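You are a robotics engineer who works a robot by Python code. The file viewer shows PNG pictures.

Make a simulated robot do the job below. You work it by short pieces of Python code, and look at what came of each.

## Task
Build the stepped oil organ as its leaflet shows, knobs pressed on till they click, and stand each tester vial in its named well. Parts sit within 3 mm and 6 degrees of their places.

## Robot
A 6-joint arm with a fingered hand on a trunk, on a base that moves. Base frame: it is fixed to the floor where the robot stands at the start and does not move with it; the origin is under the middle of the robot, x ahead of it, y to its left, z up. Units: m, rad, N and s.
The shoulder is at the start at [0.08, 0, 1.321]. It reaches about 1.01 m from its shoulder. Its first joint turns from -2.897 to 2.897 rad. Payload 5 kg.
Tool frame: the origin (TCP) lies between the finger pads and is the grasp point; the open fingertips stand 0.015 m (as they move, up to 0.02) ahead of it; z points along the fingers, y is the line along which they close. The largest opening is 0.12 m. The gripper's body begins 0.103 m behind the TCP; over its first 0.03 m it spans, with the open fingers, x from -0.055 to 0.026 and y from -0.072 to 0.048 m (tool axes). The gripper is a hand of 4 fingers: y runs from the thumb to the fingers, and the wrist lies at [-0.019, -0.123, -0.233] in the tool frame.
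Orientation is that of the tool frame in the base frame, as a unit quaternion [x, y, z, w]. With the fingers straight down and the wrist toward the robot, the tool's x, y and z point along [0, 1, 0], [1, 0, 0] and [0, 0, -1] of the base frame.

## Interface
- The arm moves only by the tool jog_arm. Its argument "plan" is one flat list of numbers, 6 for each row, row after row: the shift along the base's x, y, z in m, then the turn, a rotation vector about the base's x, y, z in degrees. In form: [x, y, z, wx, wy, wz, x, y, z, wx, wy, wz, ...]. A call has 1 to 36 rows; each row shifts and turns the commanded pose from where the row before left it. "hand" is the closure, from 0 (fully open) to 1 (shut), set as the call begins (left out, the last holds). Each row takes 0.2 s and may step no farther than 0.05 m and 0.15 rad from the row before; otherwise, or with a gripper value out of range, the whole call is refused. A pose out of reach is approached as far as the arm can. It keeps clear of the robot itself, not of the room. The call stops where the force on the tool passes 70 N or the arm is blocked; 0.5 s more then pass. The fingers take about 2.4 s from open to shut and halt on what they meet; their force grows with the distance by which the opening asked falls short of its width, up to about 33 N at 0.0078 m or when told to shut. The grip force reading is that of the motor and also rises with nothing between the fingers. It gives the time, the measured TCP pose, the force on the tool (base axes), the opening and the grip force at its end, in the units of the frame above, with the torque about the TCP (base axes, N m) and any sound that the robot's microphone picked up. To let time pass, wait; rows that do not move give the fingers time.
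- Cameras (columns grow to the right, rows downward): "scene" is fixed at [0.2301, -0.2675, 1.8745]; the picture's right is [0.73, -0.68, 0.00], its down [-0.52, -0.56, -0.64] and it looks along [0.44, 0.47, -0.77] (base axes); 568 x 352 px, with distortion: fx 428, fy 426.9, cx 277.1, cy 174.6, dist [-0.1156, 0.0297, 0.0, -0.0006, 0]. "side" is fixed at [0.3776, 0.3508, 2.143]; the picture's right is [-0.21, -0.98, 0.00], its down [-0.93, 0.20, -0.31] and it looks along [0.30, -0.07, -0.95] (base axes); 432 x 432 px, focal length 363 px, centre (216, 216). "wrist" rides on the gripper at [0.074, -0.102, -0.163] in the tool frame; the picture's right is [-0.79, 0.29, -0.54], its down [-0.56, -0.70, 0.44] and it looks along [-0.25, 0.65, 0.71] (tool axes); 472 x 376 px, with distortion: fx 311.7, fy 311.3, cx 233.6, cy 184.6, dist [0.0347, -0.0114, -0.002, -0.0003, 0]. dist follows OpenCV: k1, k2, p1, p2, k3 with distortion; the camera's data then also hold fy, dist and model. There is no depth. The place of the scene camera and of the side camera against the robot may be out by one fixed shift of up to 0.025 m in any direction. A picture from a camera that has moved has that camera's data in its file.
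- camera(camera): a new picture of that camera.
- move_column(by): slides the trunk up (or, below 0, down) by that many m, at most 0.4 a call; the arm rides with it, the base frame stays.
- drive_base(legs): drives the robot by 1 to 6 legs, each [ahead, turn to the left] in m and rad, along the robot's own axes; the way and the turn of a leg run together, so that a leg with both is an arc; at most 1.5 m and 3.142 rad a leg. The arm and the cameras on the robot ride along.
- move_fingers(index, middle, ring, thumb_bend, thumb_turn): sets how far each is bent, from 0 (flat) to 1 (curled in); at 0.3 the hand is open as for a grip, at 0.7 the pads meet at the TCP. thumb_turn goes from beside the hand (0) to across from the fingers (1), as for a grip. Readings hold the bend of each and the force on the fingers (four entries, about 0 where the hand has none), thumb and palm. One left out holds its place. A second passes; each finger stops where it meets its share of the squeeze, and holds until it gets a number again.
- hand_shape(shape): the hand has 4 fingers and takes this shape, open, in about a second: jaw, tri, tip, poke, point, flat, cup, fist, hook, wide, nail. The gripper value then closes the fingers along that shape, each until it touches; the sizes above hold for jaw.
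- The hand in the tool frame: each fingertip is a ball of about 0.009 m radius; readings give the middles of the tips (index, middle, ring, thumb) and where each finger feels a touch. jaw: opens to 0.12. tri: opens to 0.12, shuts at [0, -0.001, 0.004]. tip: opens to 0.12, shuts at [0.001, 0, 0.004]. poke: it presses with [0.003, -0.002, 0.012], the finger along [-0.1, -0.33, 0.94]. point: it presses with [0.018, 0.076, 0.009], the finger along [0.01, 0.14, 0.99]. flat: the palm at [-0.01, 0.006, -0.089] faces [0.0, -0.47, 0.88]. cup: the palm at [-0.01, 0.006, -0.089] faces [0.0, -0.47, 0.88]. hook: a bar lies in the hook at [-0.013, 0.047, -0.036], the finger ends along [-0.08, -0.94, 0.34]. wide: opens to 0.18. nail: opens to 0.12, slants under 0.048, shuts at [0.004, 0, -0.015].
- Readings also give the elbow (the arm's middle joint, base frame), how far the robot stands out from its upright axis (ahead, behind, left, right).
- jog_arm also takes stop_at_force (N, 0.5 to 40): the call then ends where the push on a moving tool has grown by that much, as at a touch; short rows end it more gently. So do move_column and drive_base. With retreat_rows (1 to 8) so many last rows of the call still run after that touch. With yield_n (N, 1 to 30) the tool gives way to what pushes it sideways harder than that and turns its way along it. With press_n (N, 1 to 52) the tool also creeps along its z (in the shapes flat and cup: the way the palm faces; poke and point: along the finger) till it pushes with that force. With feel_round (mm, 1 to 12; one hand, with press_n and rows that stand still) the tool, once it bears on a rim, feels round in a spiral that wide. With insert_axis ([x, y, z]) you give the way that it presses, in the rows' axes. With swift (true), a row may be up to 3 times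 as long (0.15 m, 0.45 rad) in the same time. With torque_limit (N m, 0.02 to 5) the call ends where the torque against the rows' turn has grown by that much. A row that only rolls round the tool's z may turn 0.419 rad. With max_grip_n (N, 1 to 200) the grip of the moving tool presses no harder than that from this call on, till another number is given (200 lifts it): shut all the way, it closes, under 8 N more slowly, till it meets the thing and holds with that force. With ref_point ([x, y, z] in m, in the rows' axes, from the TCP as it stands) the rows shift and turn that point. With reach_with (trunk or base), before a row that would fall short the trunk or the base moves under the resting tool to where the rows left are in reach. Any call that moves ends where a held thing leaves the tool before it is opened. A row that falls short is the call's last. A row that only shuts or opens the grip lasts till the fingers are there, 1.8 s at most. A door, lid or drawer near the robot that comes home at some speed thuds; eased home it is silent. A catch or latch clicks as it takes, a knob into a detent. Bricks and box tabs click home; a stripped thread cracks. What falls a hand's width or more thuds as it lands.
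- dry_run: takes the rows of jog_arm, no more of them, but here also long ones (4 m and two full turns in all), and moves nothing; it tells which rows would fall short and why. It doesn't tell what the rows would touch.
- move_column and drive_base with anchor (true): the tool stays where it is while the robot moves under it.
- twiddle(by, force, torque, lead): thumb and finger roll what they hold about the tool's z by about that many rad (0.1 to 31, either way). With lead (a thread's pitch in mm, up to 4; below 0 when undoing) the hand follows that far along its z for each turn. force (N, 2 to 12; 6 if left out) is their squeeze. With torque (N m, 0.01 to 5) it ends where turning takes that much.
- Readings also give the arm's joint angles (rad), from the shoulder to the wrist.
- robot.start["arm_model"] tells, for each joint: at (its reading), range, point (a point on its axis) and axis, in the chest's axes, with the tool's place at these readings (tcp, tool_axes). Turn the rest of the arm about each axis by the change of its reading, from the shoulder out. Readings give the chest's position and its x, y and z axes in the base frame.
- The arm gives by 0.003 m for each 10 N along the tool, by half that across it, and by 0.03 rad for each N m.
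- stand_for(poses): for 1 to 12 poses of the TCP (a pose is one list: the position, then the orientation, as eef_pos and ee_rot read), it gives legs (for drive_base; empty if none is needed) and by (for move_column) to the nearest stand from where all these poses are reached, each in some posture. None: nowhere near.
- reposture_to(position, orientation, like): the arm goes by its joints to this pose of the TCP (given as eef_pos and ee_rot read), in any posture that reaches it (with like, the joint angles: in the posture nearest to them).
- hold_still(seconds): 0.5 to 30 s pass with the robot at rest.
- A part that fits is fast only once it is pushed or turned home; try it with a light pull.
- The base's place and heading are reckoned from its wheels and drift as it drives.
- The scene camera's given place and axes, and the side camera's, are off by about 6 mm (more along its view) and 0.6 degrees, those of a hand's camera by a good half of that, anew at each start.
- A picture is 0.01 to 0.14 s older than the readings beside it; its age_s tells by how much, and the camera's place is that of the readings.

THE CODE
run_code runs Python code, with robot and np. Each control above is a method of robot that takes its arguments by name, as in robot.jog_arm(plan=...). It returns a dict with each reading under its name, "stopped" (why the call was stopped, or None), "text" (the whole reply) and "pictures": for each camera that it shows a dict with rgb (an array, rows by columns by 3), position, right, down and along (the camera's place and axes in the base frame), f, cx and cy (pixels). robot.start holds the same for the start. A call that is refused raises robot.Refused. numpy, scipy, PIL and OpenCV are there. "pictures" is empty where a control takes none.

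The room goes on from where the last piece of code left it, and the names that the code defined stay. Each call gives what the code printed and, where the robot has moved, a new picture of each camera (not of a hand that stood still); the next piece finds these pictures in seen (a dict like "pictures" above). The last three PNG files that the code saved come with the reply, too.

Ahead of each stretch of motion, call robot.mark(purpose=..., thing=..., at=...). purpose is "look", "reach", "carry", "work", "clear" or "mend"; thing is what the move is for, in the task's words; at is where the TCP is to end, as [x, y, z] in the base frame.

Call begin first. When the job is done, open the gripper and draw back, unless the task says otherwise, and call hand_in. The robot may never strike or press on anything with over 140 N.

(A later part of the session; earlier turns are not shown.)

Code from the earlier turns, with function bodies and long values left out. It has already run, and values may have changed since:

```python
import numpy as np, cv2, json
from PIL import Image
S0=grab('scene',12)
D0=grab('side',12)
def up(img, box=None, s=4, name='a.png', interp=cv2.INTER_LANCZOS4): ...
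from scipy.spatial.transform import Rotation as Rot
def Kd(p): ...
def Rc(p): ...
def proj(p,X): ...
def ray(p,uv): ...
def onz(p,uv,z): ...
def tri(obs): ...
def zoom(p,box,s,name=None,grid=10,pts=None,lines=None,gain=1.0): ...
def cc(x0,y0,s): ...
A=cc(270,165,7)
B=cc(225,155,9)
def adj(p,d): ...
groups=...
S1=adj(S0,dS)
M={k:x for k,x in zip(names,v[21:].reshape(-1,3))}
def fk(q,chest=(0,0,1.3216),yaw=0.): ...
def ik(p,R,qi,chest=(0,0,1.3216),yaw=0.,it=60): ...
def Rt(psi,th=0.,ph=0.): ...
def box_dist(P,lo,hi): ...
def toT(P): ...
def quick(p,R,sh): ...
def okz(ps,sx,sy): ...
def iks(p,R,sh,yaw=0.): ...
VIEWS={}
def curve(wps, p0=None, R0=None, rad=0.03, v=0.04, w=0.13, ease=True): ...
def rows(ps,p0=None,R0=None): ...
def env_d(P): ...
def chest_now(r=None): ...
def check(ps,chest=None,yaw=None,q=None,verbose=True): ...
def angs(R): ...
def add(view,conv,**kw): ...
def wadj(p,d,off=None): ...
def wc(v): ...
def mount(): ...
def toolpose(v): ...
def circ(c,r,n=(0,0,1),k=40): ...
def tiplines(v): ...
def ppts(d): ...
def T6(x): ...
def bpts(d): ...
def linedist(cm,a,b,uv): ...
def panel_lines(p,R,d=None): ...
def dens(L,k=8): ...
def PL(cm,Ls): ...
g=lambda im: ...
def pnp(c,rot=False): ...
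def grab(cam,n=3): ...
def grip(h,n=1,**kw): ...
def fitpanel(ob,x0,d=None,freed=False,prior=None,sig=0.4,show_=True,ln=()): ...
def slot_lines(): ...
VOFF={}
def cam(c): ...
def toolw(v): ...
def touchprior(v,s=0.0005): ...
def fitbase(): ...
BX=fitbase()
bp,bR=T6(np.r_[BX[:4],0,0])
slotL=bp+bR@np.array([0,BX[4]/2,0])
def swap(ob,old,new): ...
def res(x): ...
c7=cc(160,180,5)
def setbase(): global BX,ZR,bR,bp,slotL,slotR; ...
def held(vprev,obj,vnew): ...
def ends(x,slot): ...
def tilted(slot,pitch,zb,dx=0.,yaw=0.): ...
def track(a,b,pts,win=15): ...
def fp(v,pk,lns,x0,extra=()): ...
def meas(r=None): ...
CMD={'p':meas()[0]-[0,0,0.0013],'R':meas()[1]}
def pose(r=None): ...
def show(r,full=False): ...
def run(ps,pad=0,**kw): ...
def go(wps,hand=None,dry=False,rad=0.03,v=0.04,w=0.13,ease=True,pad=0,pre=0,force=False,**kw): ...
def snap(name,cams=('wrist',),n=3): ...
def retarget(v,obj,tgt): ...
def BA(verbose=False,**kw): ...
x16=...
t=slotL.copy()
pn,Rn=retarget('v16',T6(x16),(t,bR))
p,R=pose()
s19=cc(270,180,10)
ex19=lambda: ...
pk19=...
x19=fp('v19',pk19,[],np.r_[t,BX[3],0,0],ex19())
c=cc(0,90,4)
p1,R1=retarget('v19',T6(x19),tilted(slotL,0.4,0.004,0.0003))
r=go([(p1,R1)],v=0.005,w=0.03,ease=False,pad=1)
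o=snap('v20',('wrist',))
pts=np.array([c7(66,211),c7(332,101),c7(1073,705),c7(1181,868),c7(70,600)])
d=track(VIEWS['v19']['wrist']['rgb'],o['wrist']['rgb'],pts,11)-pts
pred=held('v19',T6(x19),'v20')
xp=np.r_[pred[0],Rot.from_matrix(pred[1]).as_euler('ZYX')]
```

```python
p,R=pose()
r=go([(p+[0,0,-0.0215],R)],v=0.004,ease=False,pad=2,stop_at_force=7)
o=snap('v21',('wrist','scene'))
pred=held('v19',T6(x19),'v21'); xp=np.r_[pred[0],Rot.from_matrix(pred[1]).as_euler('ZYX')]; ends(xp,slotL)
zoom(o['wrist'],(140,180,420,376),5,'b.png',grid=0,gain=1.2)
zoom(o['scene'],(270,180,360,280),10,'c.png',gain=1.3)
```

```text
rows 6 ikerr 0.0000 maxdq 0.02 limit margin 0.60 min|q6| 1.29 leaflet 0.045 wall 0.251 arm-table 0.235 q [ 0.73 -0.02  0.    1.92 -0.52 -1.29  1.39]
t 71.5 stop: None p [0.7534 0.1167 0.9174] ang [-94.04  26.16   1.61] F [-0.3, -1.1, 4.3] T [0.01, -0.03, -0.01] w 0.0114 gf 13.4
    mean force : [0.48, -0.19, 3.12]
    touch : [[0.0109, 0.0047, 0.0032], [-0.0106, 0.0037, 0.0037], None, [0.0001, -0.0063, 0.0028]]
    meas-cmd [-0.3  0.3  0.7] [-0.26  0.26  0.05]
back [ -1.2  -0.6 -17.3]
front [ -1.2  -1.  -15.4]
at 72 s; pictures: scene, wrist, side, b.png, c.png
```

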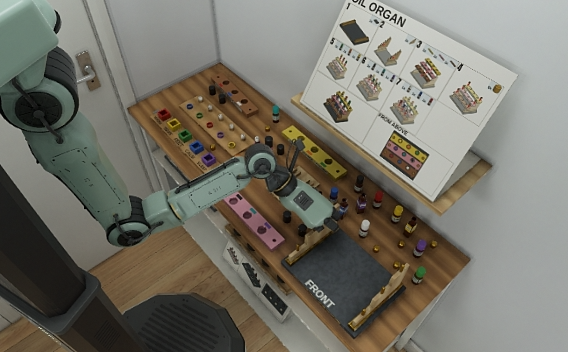

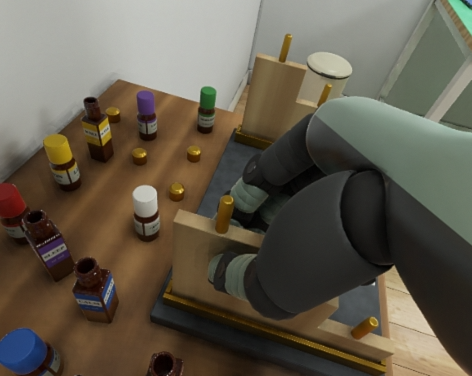

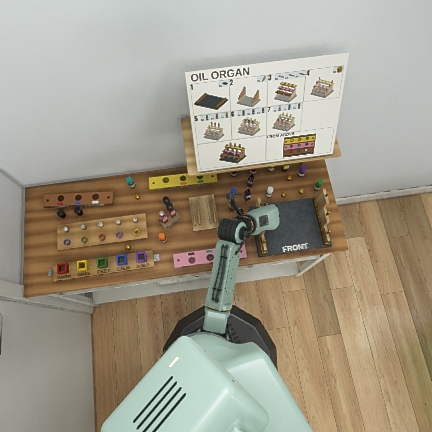

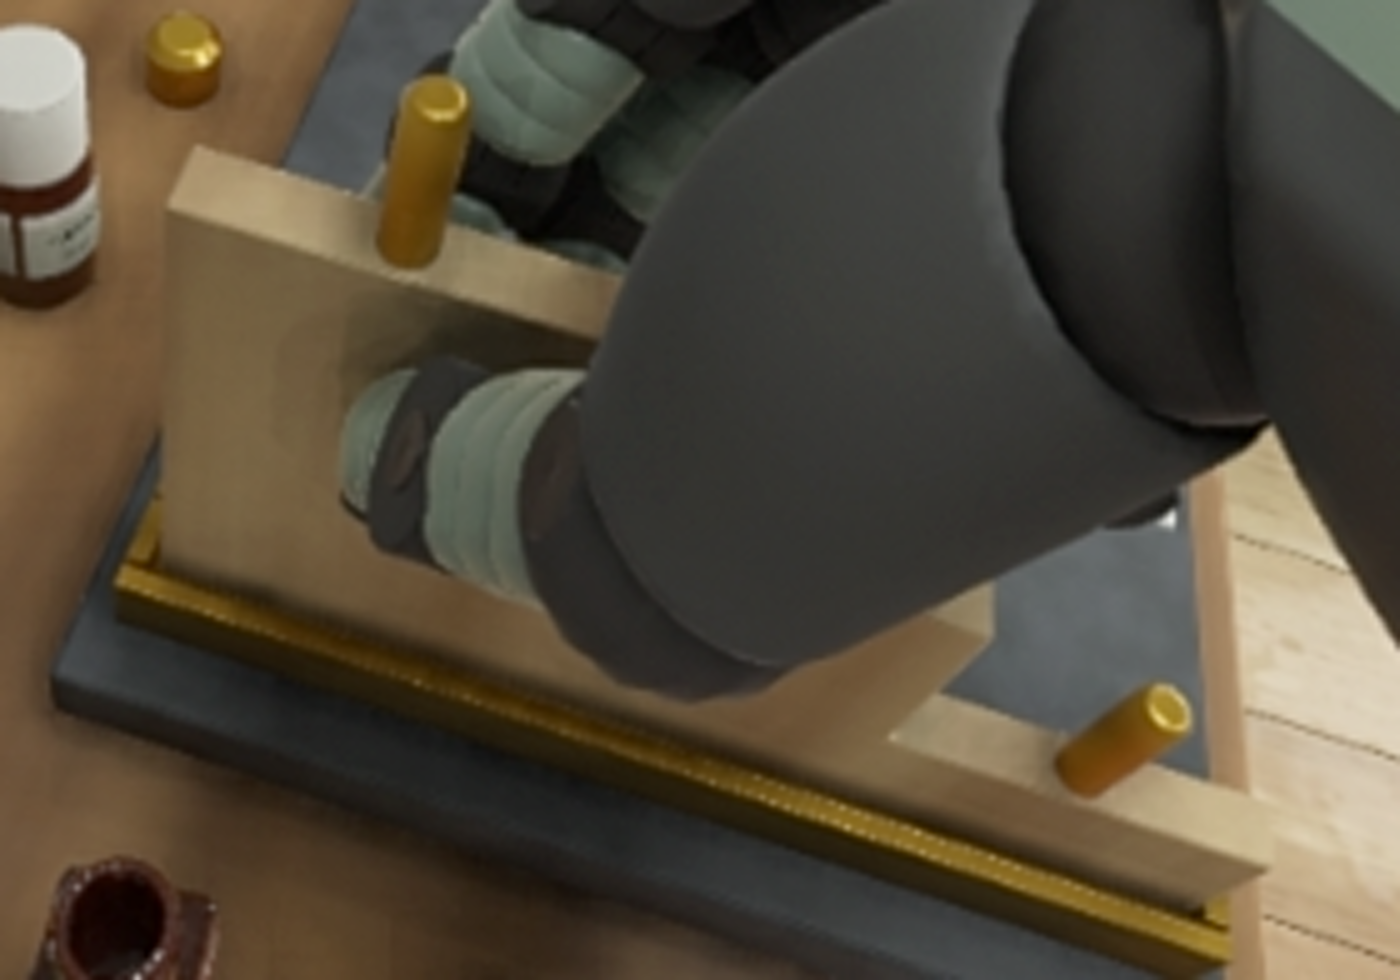

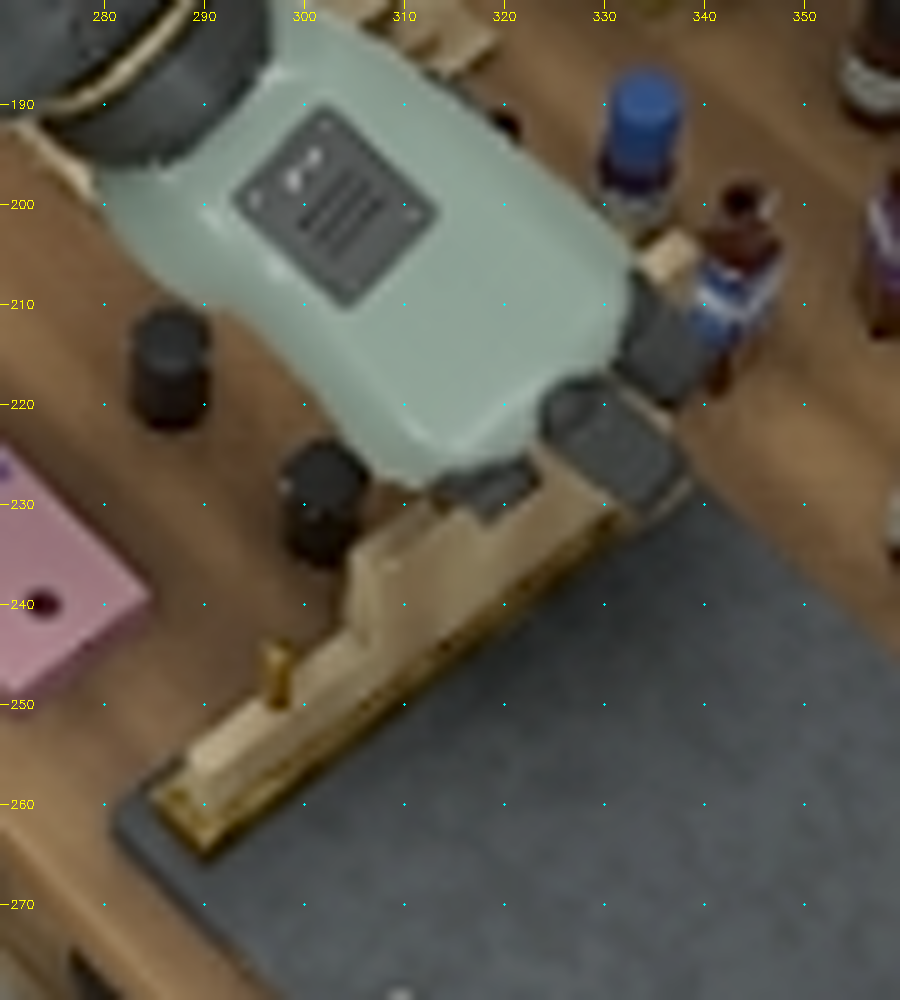

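```python
p,R=pose()
robot.mark(purpose='clear',thing='second stepped side',at=[0.735,0.17,1.01])
r=show(robot.move_fingers(index=0.6,middle=0.6,thumb_bend=0.6)); print(r['fingertips'])
r=go([(p+[-0.010,0,0.04],R,0.015),(np.array([0.735,0.19,1.015]),Rt(-88,24))],v=0.03)
o=snap('v22',('wrist','scene','side'))
zoom(o['wrist'],(130,100,400,376),4,'a.png',grid=20,gain=1.2)
zoom(S0,(195,60,275,130),14,'b.png',gain=1.5)
zoom(D0,(35,180,125,230),14,'c.png',gain=1.4)
```

```text
t 72.8 stop: None p [0.7548 0.1171 0.916 ] ang [-94.07  26.03   1.53] F [-0.8, -0.4, -0.7] T [0.01, 0.04, 0.0] w 0.0354 gf 0.1
    mean force : [-0.13, -0.11, 0.58]
[[0.0072, 0.0241, 0.0055], [-0.0141, 0.024, 0.0046], [-0.0333, -0.0133, -0.0716], [-0.0013, -0.0251, 0.0039]]
rows 7 ikerr 0.0000 maxdq 0.07 limit margin 0.31 min|q6| 1.32 leaflet 0.048 wall 0.253 arm-table 0.241 q [ 0.6  -0.02  0.    2.25 -0.5  -1.63  1.22]
t 74.7 stop: None p [0.7354 0.1902 1.0154] ang [-87.86  23.98   0.46] F [0.1, -0.3, -0.8] T [0.01, -0.02, -0.01] w 0.0357 gf 0.1
    meas-cmd [0.4 0.2 0.4] [-0.42  0.01 -0.05]
at 75 s; pictures: scene, wrist, side, a.png, b.png, c.png
```

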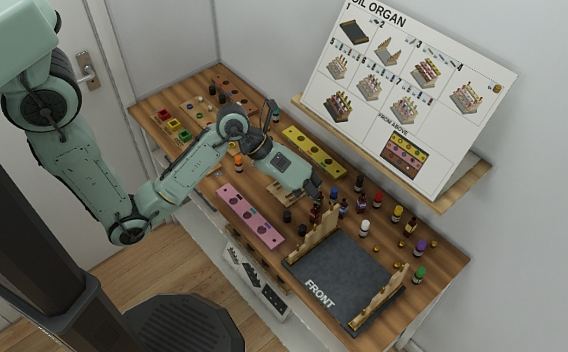

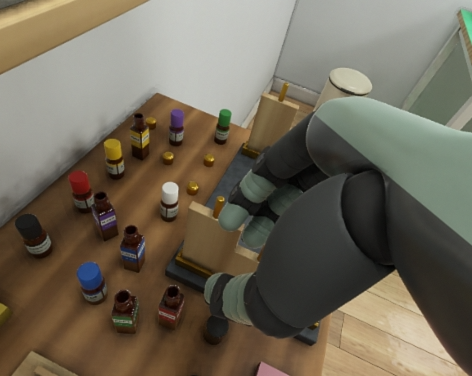

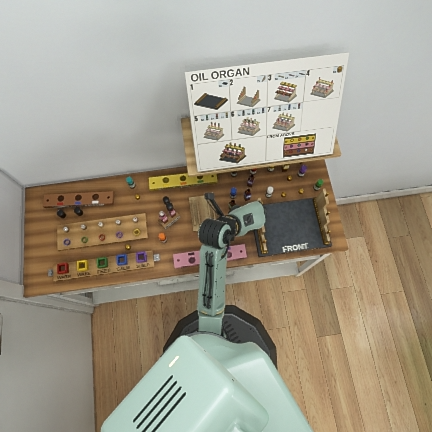

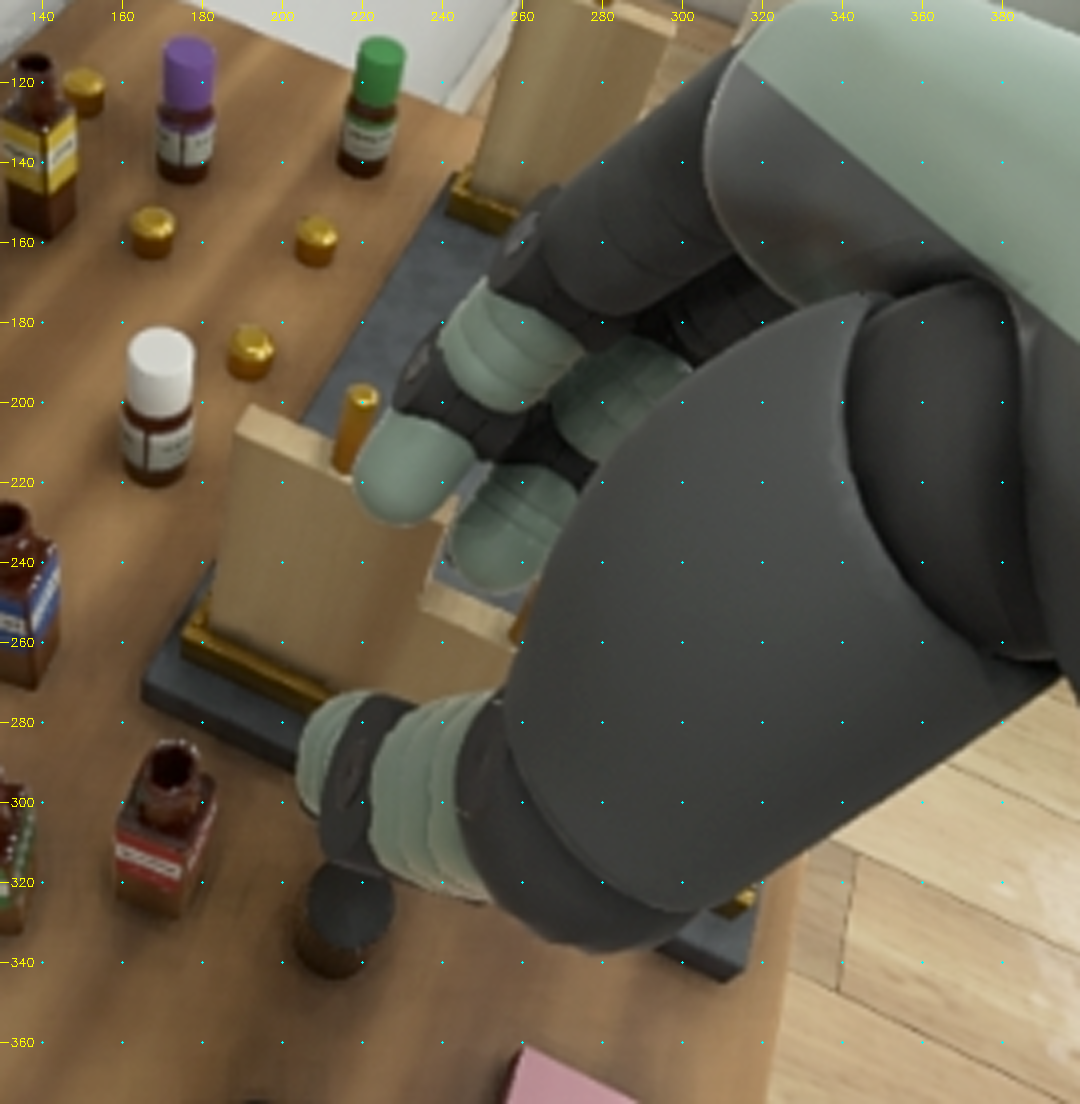

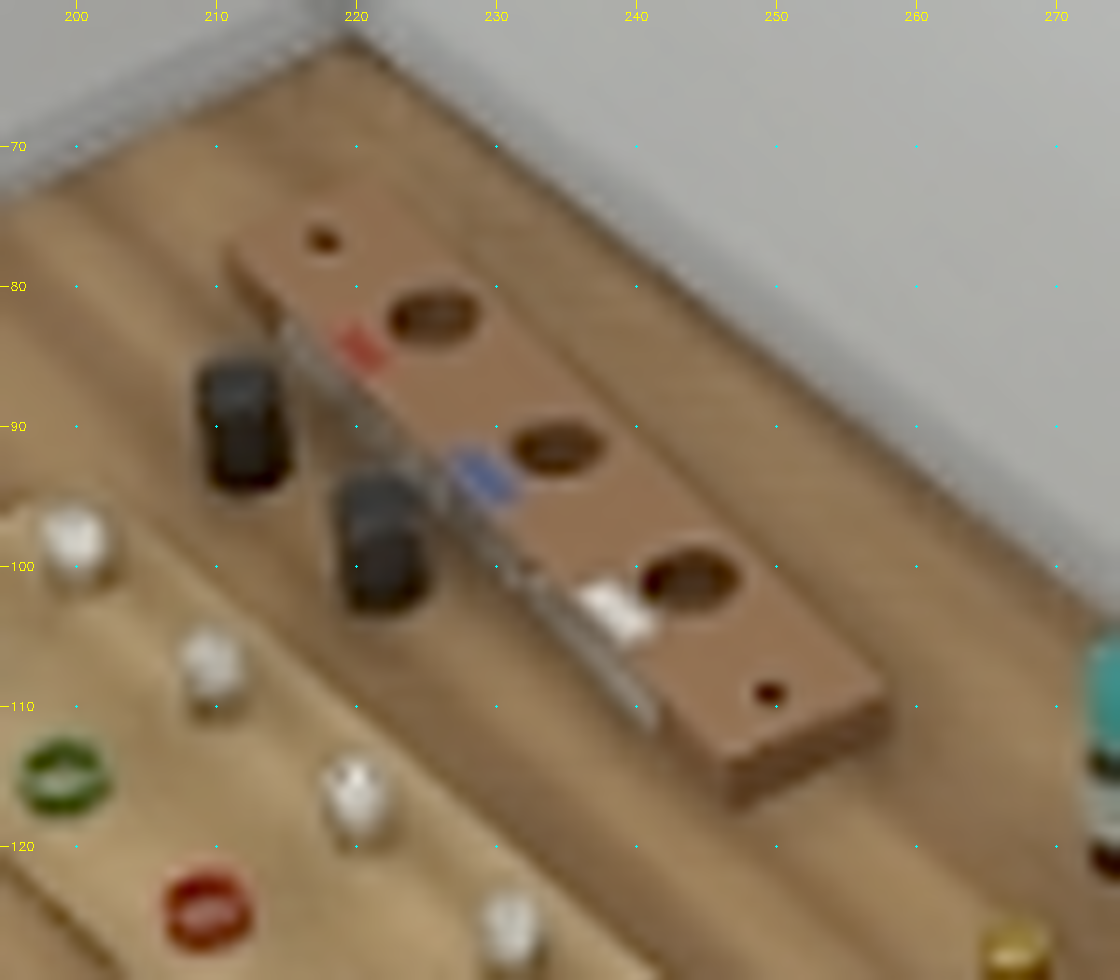

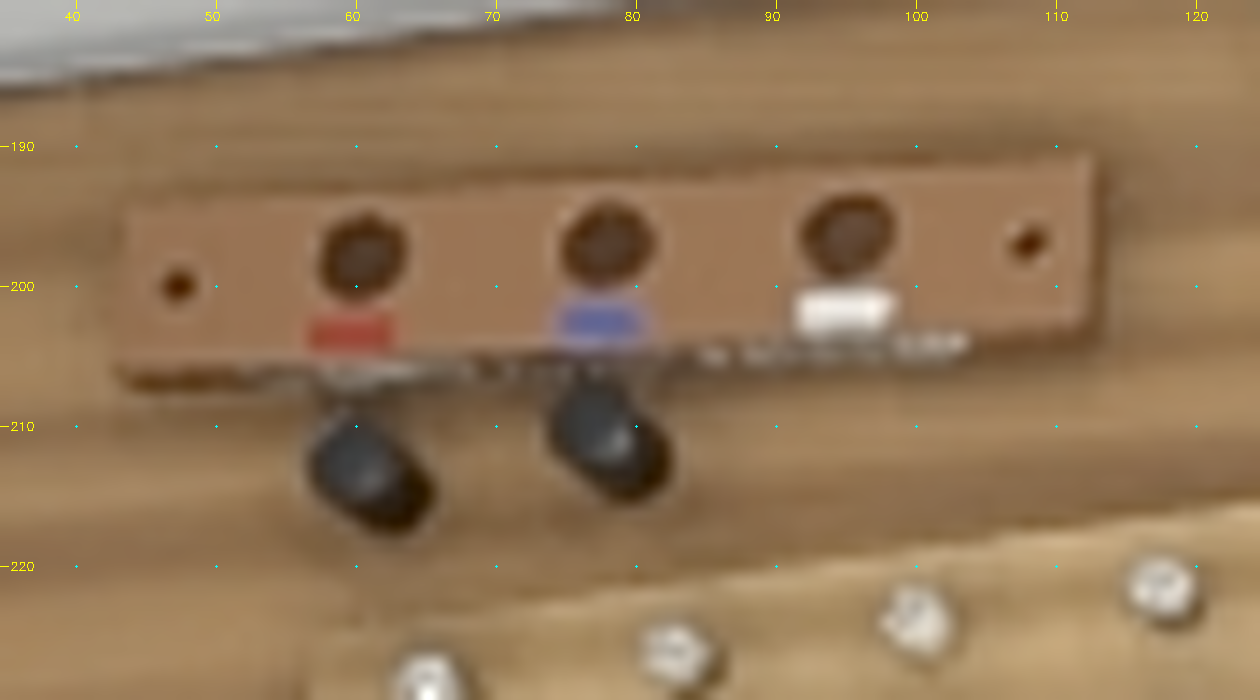

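```python
cs_=cc(195,60,14); cd_=cc(35,180,14)
add('S',cs_,cap2=(380,500),cap1=(242,385),brFR=(728,763),brBR=(888,700)); add('D',cd_,cap2=(592,425),cap1=(352,462),brFR=(1088,325),brBR=(1096,152))
groups[0]+=['brFR','brBR']; groups.append(['cap1','cap2','cap3'])
c=cc(130,100,4); add('v22',c,green=(381,50),purple=(190,52),white=(161,349),k2=(153,233),k3=(316,241),k1=(251,352),sqY=(33,64),sqR=(172,767),pinkBR=(526,1047),cap3=(350,902),L3=(363,395))
add('S',A,cap3=(228,438)); add('D',B,cap3=(176,662))
add('v21',cc(140,180,5),L3=(437,96),L1=(1167,708),k1=(183,58),white=(35,62),sqR=(116,927))
BA(['brL','brR','cap1','cap2','cap3','brFR','brBR','brw1','brw2','brw3','L3','pinkL','pinkR','yelL','yelR','tBL','tBR','teal','k5','k6','orange'])
c0=(M['brL']+M['brR'])/2; u=(M['brL']-M['brR']); print(np.linalg.norm(u)); u/=np.linalg.norm(u); n=np.array([u[1],-u[0],0]); print(np.degrees(np.arctan2(n[1],n[0])))
for k in ('cap1','cap2','brFR','brBR','brw1','brw2','brw3'): print(k,np.round([(M[k]-c0)@n,(M[k]-c0)@u,M[k][2]],4))
```

```text
cost 108.3 hand-eye [-0.0004  0.0019 -0.0004 -0.0087 -0.0022 -0.0006] sd [0.0008 0.0008 0.0017 0.0012 0.0015 0.0015] drift [-0.0004  0.0026 -0.0006] intr [ 0. -0. -0.]
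D 56 rms 0.25  []
S 62 rms 0.18  []
v0 12 rms 0.23 [ 0.  -0.   0.1  0.   0.1 -0. ] []
v1 11 rms 0.25 [-0.   0.   0.7  0.  -0.3  0. ] []
v15 2 rms 0.29 [-0.4 -0.2 -0.3 -0.1  0.2 -0.1] []
v16 13 rms 0.27 [ 0.3 -0.6 -0.1  0.5 -0.1 -0.3] []
v19 13 rms 0.14 [ 0.  -0.6 -0.2  0.1  0.1 -0. ] []
v2 12 rms 0.20 [ 0.1  0.5  0.4 -0.  -0.2  0.2] []
v21 4 rms 0.66 [ 0.7 -0.1 -0.2  0.1 -0.   0.4] [('white', [-1.7, 0.3])]
v22 11 rms 0.19 [-0.5  0.5 -0.9  0.2  0.2 -0.6] []
v3 23 rms 0.16 [-0.1 -0.2  0.6 -0.6  0.1 -0.2] []
v4 14 rms 0.26 [-1.   0.9  0.6 -0.4 -0.1  0.6] []
v6 6 rms 0.37 [ 0.8 -0.  -0.4 -0.  -0.  -0.3] [('green', [-1.0, 0.4])]
v7 4 rms 0.25 [-0.  -0.1 -0.2  0.   0.2  0. ] []
pinkL [0.6544 0.4439 0.8177] [1.3 1.6 1.7]
pinkR [0.641  0.2083 0.8176] [0.9 1.3 1.7]
yelL [0.981  0.4872 0.8176] [1.5 1.7 1.7]
yelR [0.9623 0.2523 0.8177] [0.9 1.1 1.7]
brL [0.9908 0.9025 0.8176] [2.2 2.7 1.7]
brR [0.9554 0.6697 0.8176] [1.8 2.  1.7]
brw1 [0.9897 0.8523 0.8177] [2.1 2.6 1.7]
brw2 [0.9791 0.7853 0.8177] [1.9 2.3 1.7]
brw3 [0.969  0.7188 0.8176] [1.8 2.2 1.7]
k5 [0.939  0.5591 0.8085] [1.9 2.1 1.7]
k6 [0.7453 0.6228 0.8085] [1.8 2.1 1.7]
tBL [1.0711 0.9945 0.8001] [2.5 3.2 1.8]
orange [0.7459 0.4846 0.8663] [1.3 1.6 1.7]
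teal [0.9931 0.572  0.8663] [1.6 1.8 1.7]
tBR [ 1.0038 -0.2187  0.8001] [0.9 1.1 1.7]
cap2 [0.9219 0.7895 0.8298] [1.9 2.4 2. ]
cap1 [0.925  0.8544 0.8298] [2.1 2.6 2. ]
brFR [0.9285 0.6561 0.8177] [1.7 2.  1.7]
brBR [0.9772 0.6474 0.8176] [1.9 2.  1.7]
cap3 [0.7228 0.1774 0.8298] [0.8 1.2 1.9]
L3 [0.7654 0.1039 0.9499] [0.9 4.5 5.5]
0.23549953337024193
-8.639254545010767
cap1 [-0.0578  0.0603  0.8298]
cap2 [-0.0511 -0.0043  0.8298]
brFR [-0.0245 -0.1352  0.8177]
brBR [ 0.0249 -0.1366  0.8176]
brw1 [0.0065 0.0679 0.8177]
brw2 [0.0061 0.0001 0.8177]
brw3 [ 0.0061 -0.0672  0.8176]
at 75 s; pictures: none, as the robot has not moved
```

```python
ZT=0.800
gb=c0+u*0.026; gb[2]=0.816; Rb=Rt(-8.6,5); print(gb)
robot.mark(purpose='reach',thing='brown shelf',at=gb.tolist())
hov=gb+[-0.004,0,0.225]
ps=go([(np.array([0.74,0.5,1.04]),Rt(-50,12),0.1),(hov,Rb)],dry=True)
ch,yw=chest_now(); log,q=check(ps,verbose=False); check([(gb+[0,0,0.085],Rb),(gb,Rb)],ch-[0,0,0.14],yw,q)
r=show(robot.hand_shape(shape='jaw'))
r=go([(np.array([0.74,0.5,1.04]),Rt(-50,12),0.1),(hov,Rb)],hand=0.48,v=0.045)
def column(by,**kw):
    r=show(robot.move_column(by=float(by),**kw))
    if not kw.get('anchor'): CMD['p']=CMD['p']+[0,0,by]
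    print('    meas-cmd',np.round((meas()[0]-CMD['p'])*1000,1),r['chest position']); return r
r=column(-0.14); print(r['fingertips'])
o=snap('v23',('wrist','scene','side'))
zoom(o['wrist'],(0,60,472,376),3,'a.png',grid=20,gain=1.3,pts=proj(cam('v23'),[M[k] for k in ('brL','brR','brw1','brw2','brw3','cap1','cap2','tBL')]))
```

```text
[0.977  0.8118 0.816 ]
rows 20 ikerr 0.0000 maxdq 0.17 limit margin 0.11 min|q6| 1.35 leaflet 0.075 wall 0.027 arm-table 0.250 q [-0.31  0.85  0.    1.02 -0.4  -1.35  0.8 ]
rows 2 ikerr 0.0000 maxdq 0.21 limit margin 0.67 min|q6| 1.12 leaflet 0.284 wall 0.023 arm-table 0.179 q [-0.3   0.84  0.    0.78 -0.43 -1.12  0.9 ]
t 75.6 stop: None p [0.7356 0.1896 1.015 ] ang [-87.94  23.87   0.39] F [0.3, 0.0, 0.5] T [-0.02, 0.0, -0.03] w 0.1182 gf 0.0
rows 18 ikerr 0.0000 maxdq 0.18 limit margin 0.11 min|q6| 1.35 leaflet 0.077 wall 0.027 arm-table 0.249 q [-0.31  0.85  0.    1.01 -0.4  -1.35  0.8 ]
t 79.7 stop: None p [0.973  0.8126 1.0398] ang [-8.64  4.66  0.08] F [0.1, -0.1, 0.3] T [-0.04, 0.02, -0.02] w 0.062 gf 0.0
    meas-cmd [ 0.   0.7 -1.2] [-0.35 -0.03 -0.04]
t 82.0 stop: None p [0.9721 0.8113 0.8995] ang [-8.55  4.92  0.2 ] F [-0.3, 0.0, -0.5] T [0.0, 0.01, -0.01] w 0.062 gf 0.1
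    meas-cmd [-0.9 -0.5 -1.5] [0.2322, 0.3671, 1.3092]
[[0.0075, 0.0399, 0.0042], [-0.0148, 0.0396, 0.0053], [-0.035, 0.0406, 0.0003], [-0.0005, -0.0412, 0.0034]]
at 82 s; pictures: scene, wrist, side, a.png
```

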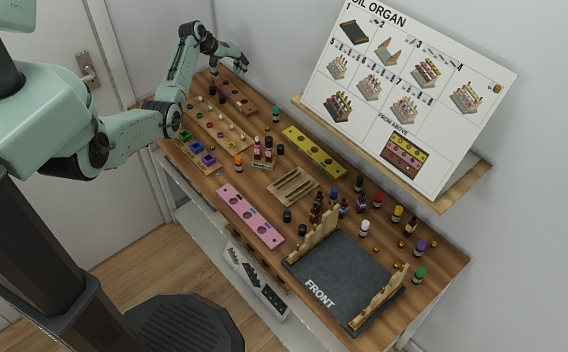

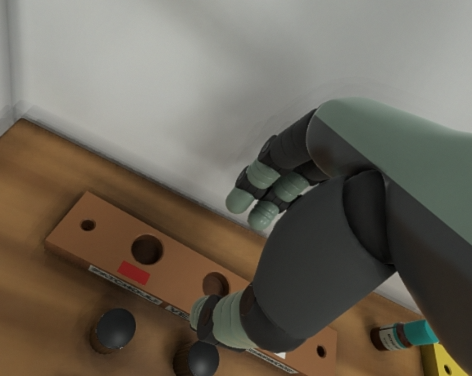

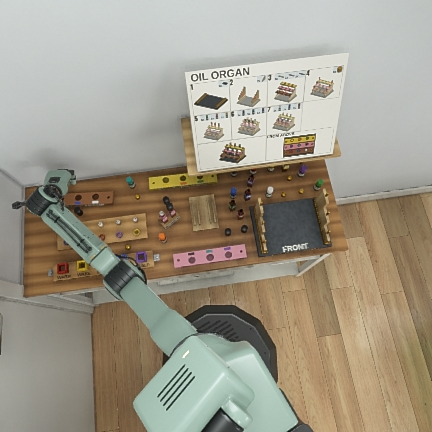

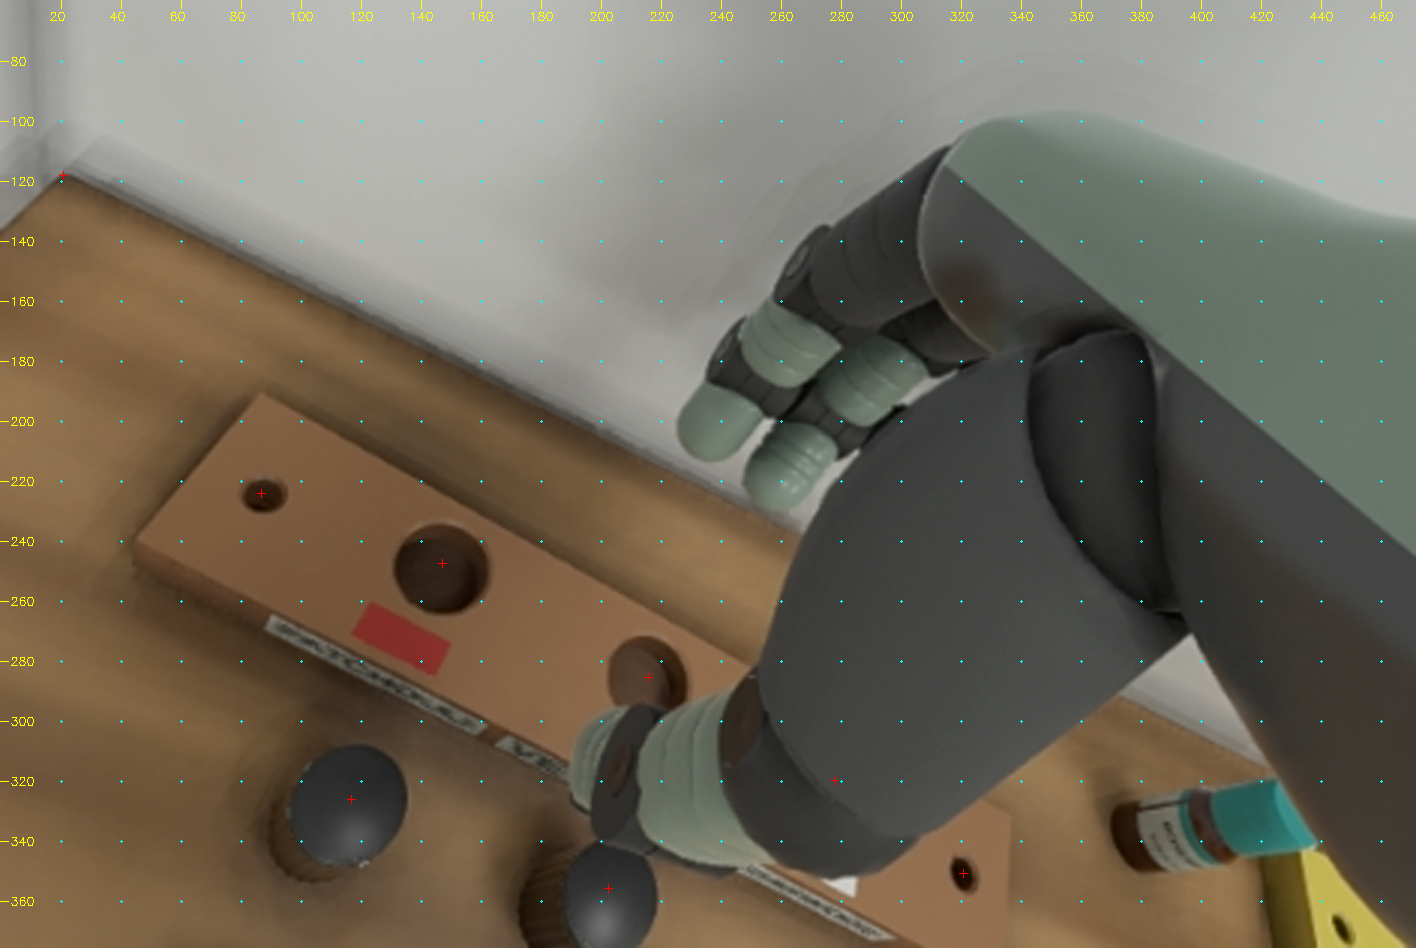

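```python
c=cc(0,60,3); add('v23',c,brL=(264,495),brR=(964,874),brw1=(442,568),cap1=(349,803),tBL=(65,172),yelL=(1343,928))
CMD['p']+=np.array([-0.0004,0,-0.0012])
g2=gb.copy(); g2[2]=0.8162; g2[1]+=0.0005
r=go([(g2+[0,0,0.04],Rt(-8.6,4.5),0.01),(g2,Rt(-8.6,4.5))],v=0.016,pad=1)
print(r['finger forces'],r['fingertips'])
o=snap('v24',('wrist',))
zoom(o['wrist'],(0,60,472,376),3,'a.png',grid=20,gain=1.3,pts=proj(cam('v24'),[M[k] for k in ('brL','brR','brw1','brw2','brw3','cap1','cap2','tBL')]))
```

```text
rows 8 ikerr 0.0000 maxdq 0.04 limit margin 0.68 min|q6| 1.12 leaflet 0.285 wall 0.023 arm-table 0.182 q [-0.31  0.86  0.    0.76 -0.44 -1.12  0.91]
t 84.2 stop: None p [0.9792 0.8118 0.8303] ang [-8.71  4.18  2.13] F [-1.5, -3.1, 19.9] T [-0.52, -0.61, -0.11] w 0.062 gf 0.0
    touch : [None, [-0.0198, 0.0349, 0.0134], None, None]
    meas-cmd [ 2.2 -0.6 14.1] [-0.64 -2.05 -0.27]
[0.1, 20.0, 0.1, 0.0, 0.0, 0.0] [[0.0075, 0.0399, 0.0042], [-0.0141, 0.0361, 0.0029], [-0.035, 0.0406, 0.0003], [-0.0005, -0.0412, 0.0034]]
at 84 s; pictures: scene, wrist, side, a.png
```

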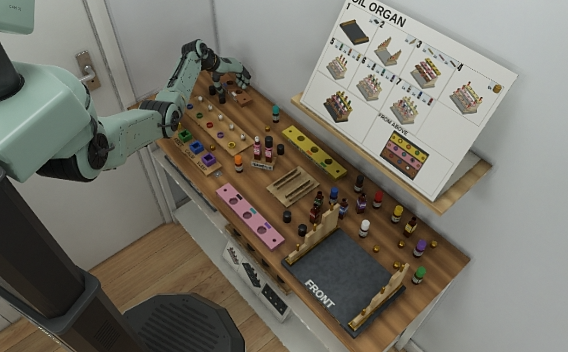

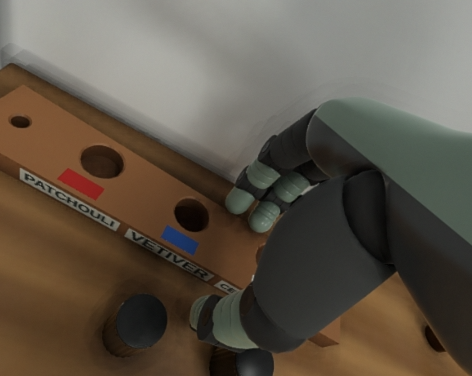

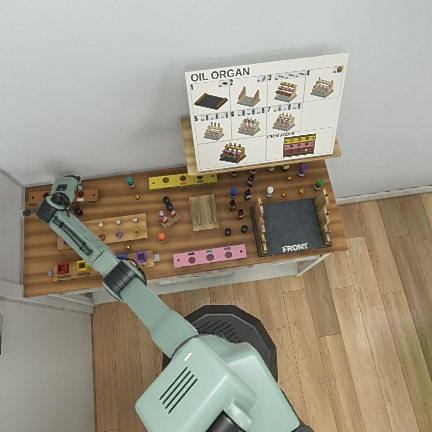

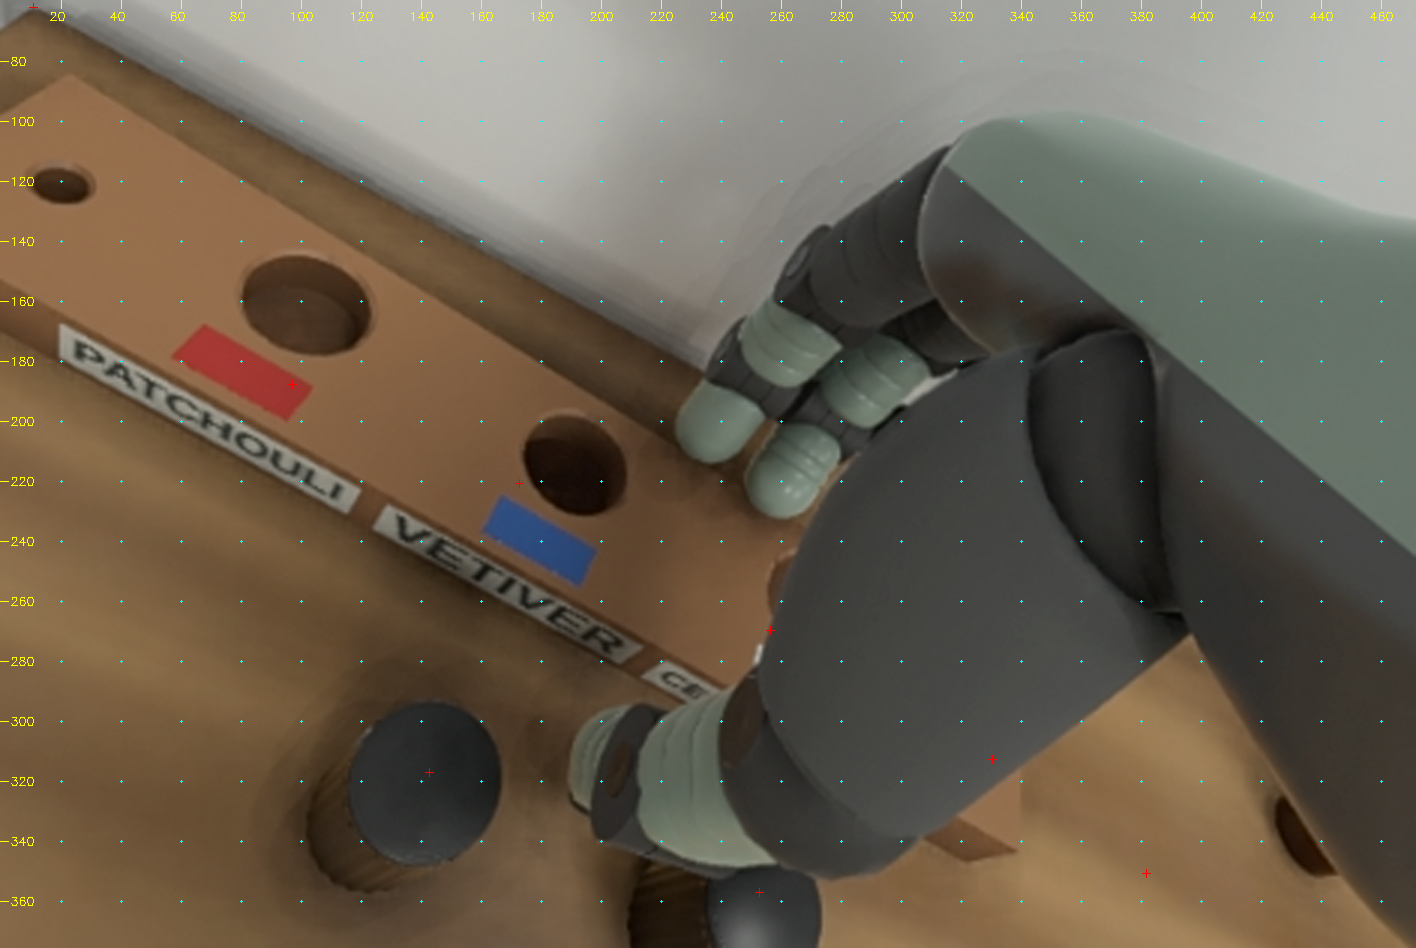

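```python
robot.mark(purpose='mend',thing='brown shelf, which has shifted',at=[0.977,0.812,0.86])
p,R=pose()
r=go([(p+[0,0,0.042],R)],v=0.02,pad=1)
o=snap('v25',('wrist','scene','side'))
zoom(o['wrist'],(0,60,472,376),3,'a.png',grid=20,gain=1.3,pts=proj(cam('v25'),[M[k] for k in ('brL','brR','brw1','brw2','brw3','cap1','cap2','tBL')]))
a=zoom(VIEWS['v23']['side'],(15,160,180,300),4,gain=1.3);b=zoom(o['side'],(15,160,180,300),4,gain=1.3)
Image.fromarray(np.hstack([a,b])).save('b.png')
a=zoom(VIEWS['v23']['scene'],(160,30,320,180),4,gain=1.3);b=zoom(o['scene'],(160,30,320,180),4,gain=1.3)
Image.fromarray(np.hstack([a,b])).save('c.png')
```

```text
rows 4 ikerr 0.0000 maxdq 0.05 limit margin 0.71 min|q6| 1.12 leaflet 0.285 wall 0.023 arm-table 0.188 q [-0.3   0.87  0.    0.85 -0.42 -1.22  0.85]
t 85.4 stop: None p [0.9775 0.8135 0.8566] ang [-8.53  4.36  0.21] F [0.0, -0.3, 0.4] T [0.03, 0.01, 0.03] w 0.0631 gf 0.0
    meas-cmd [ 0.5  1.2 -1.6] [-0.17 -0.18  0.05]
at 85 s; pictures: scene, wrist, side, a.png, b.png, c.png
```

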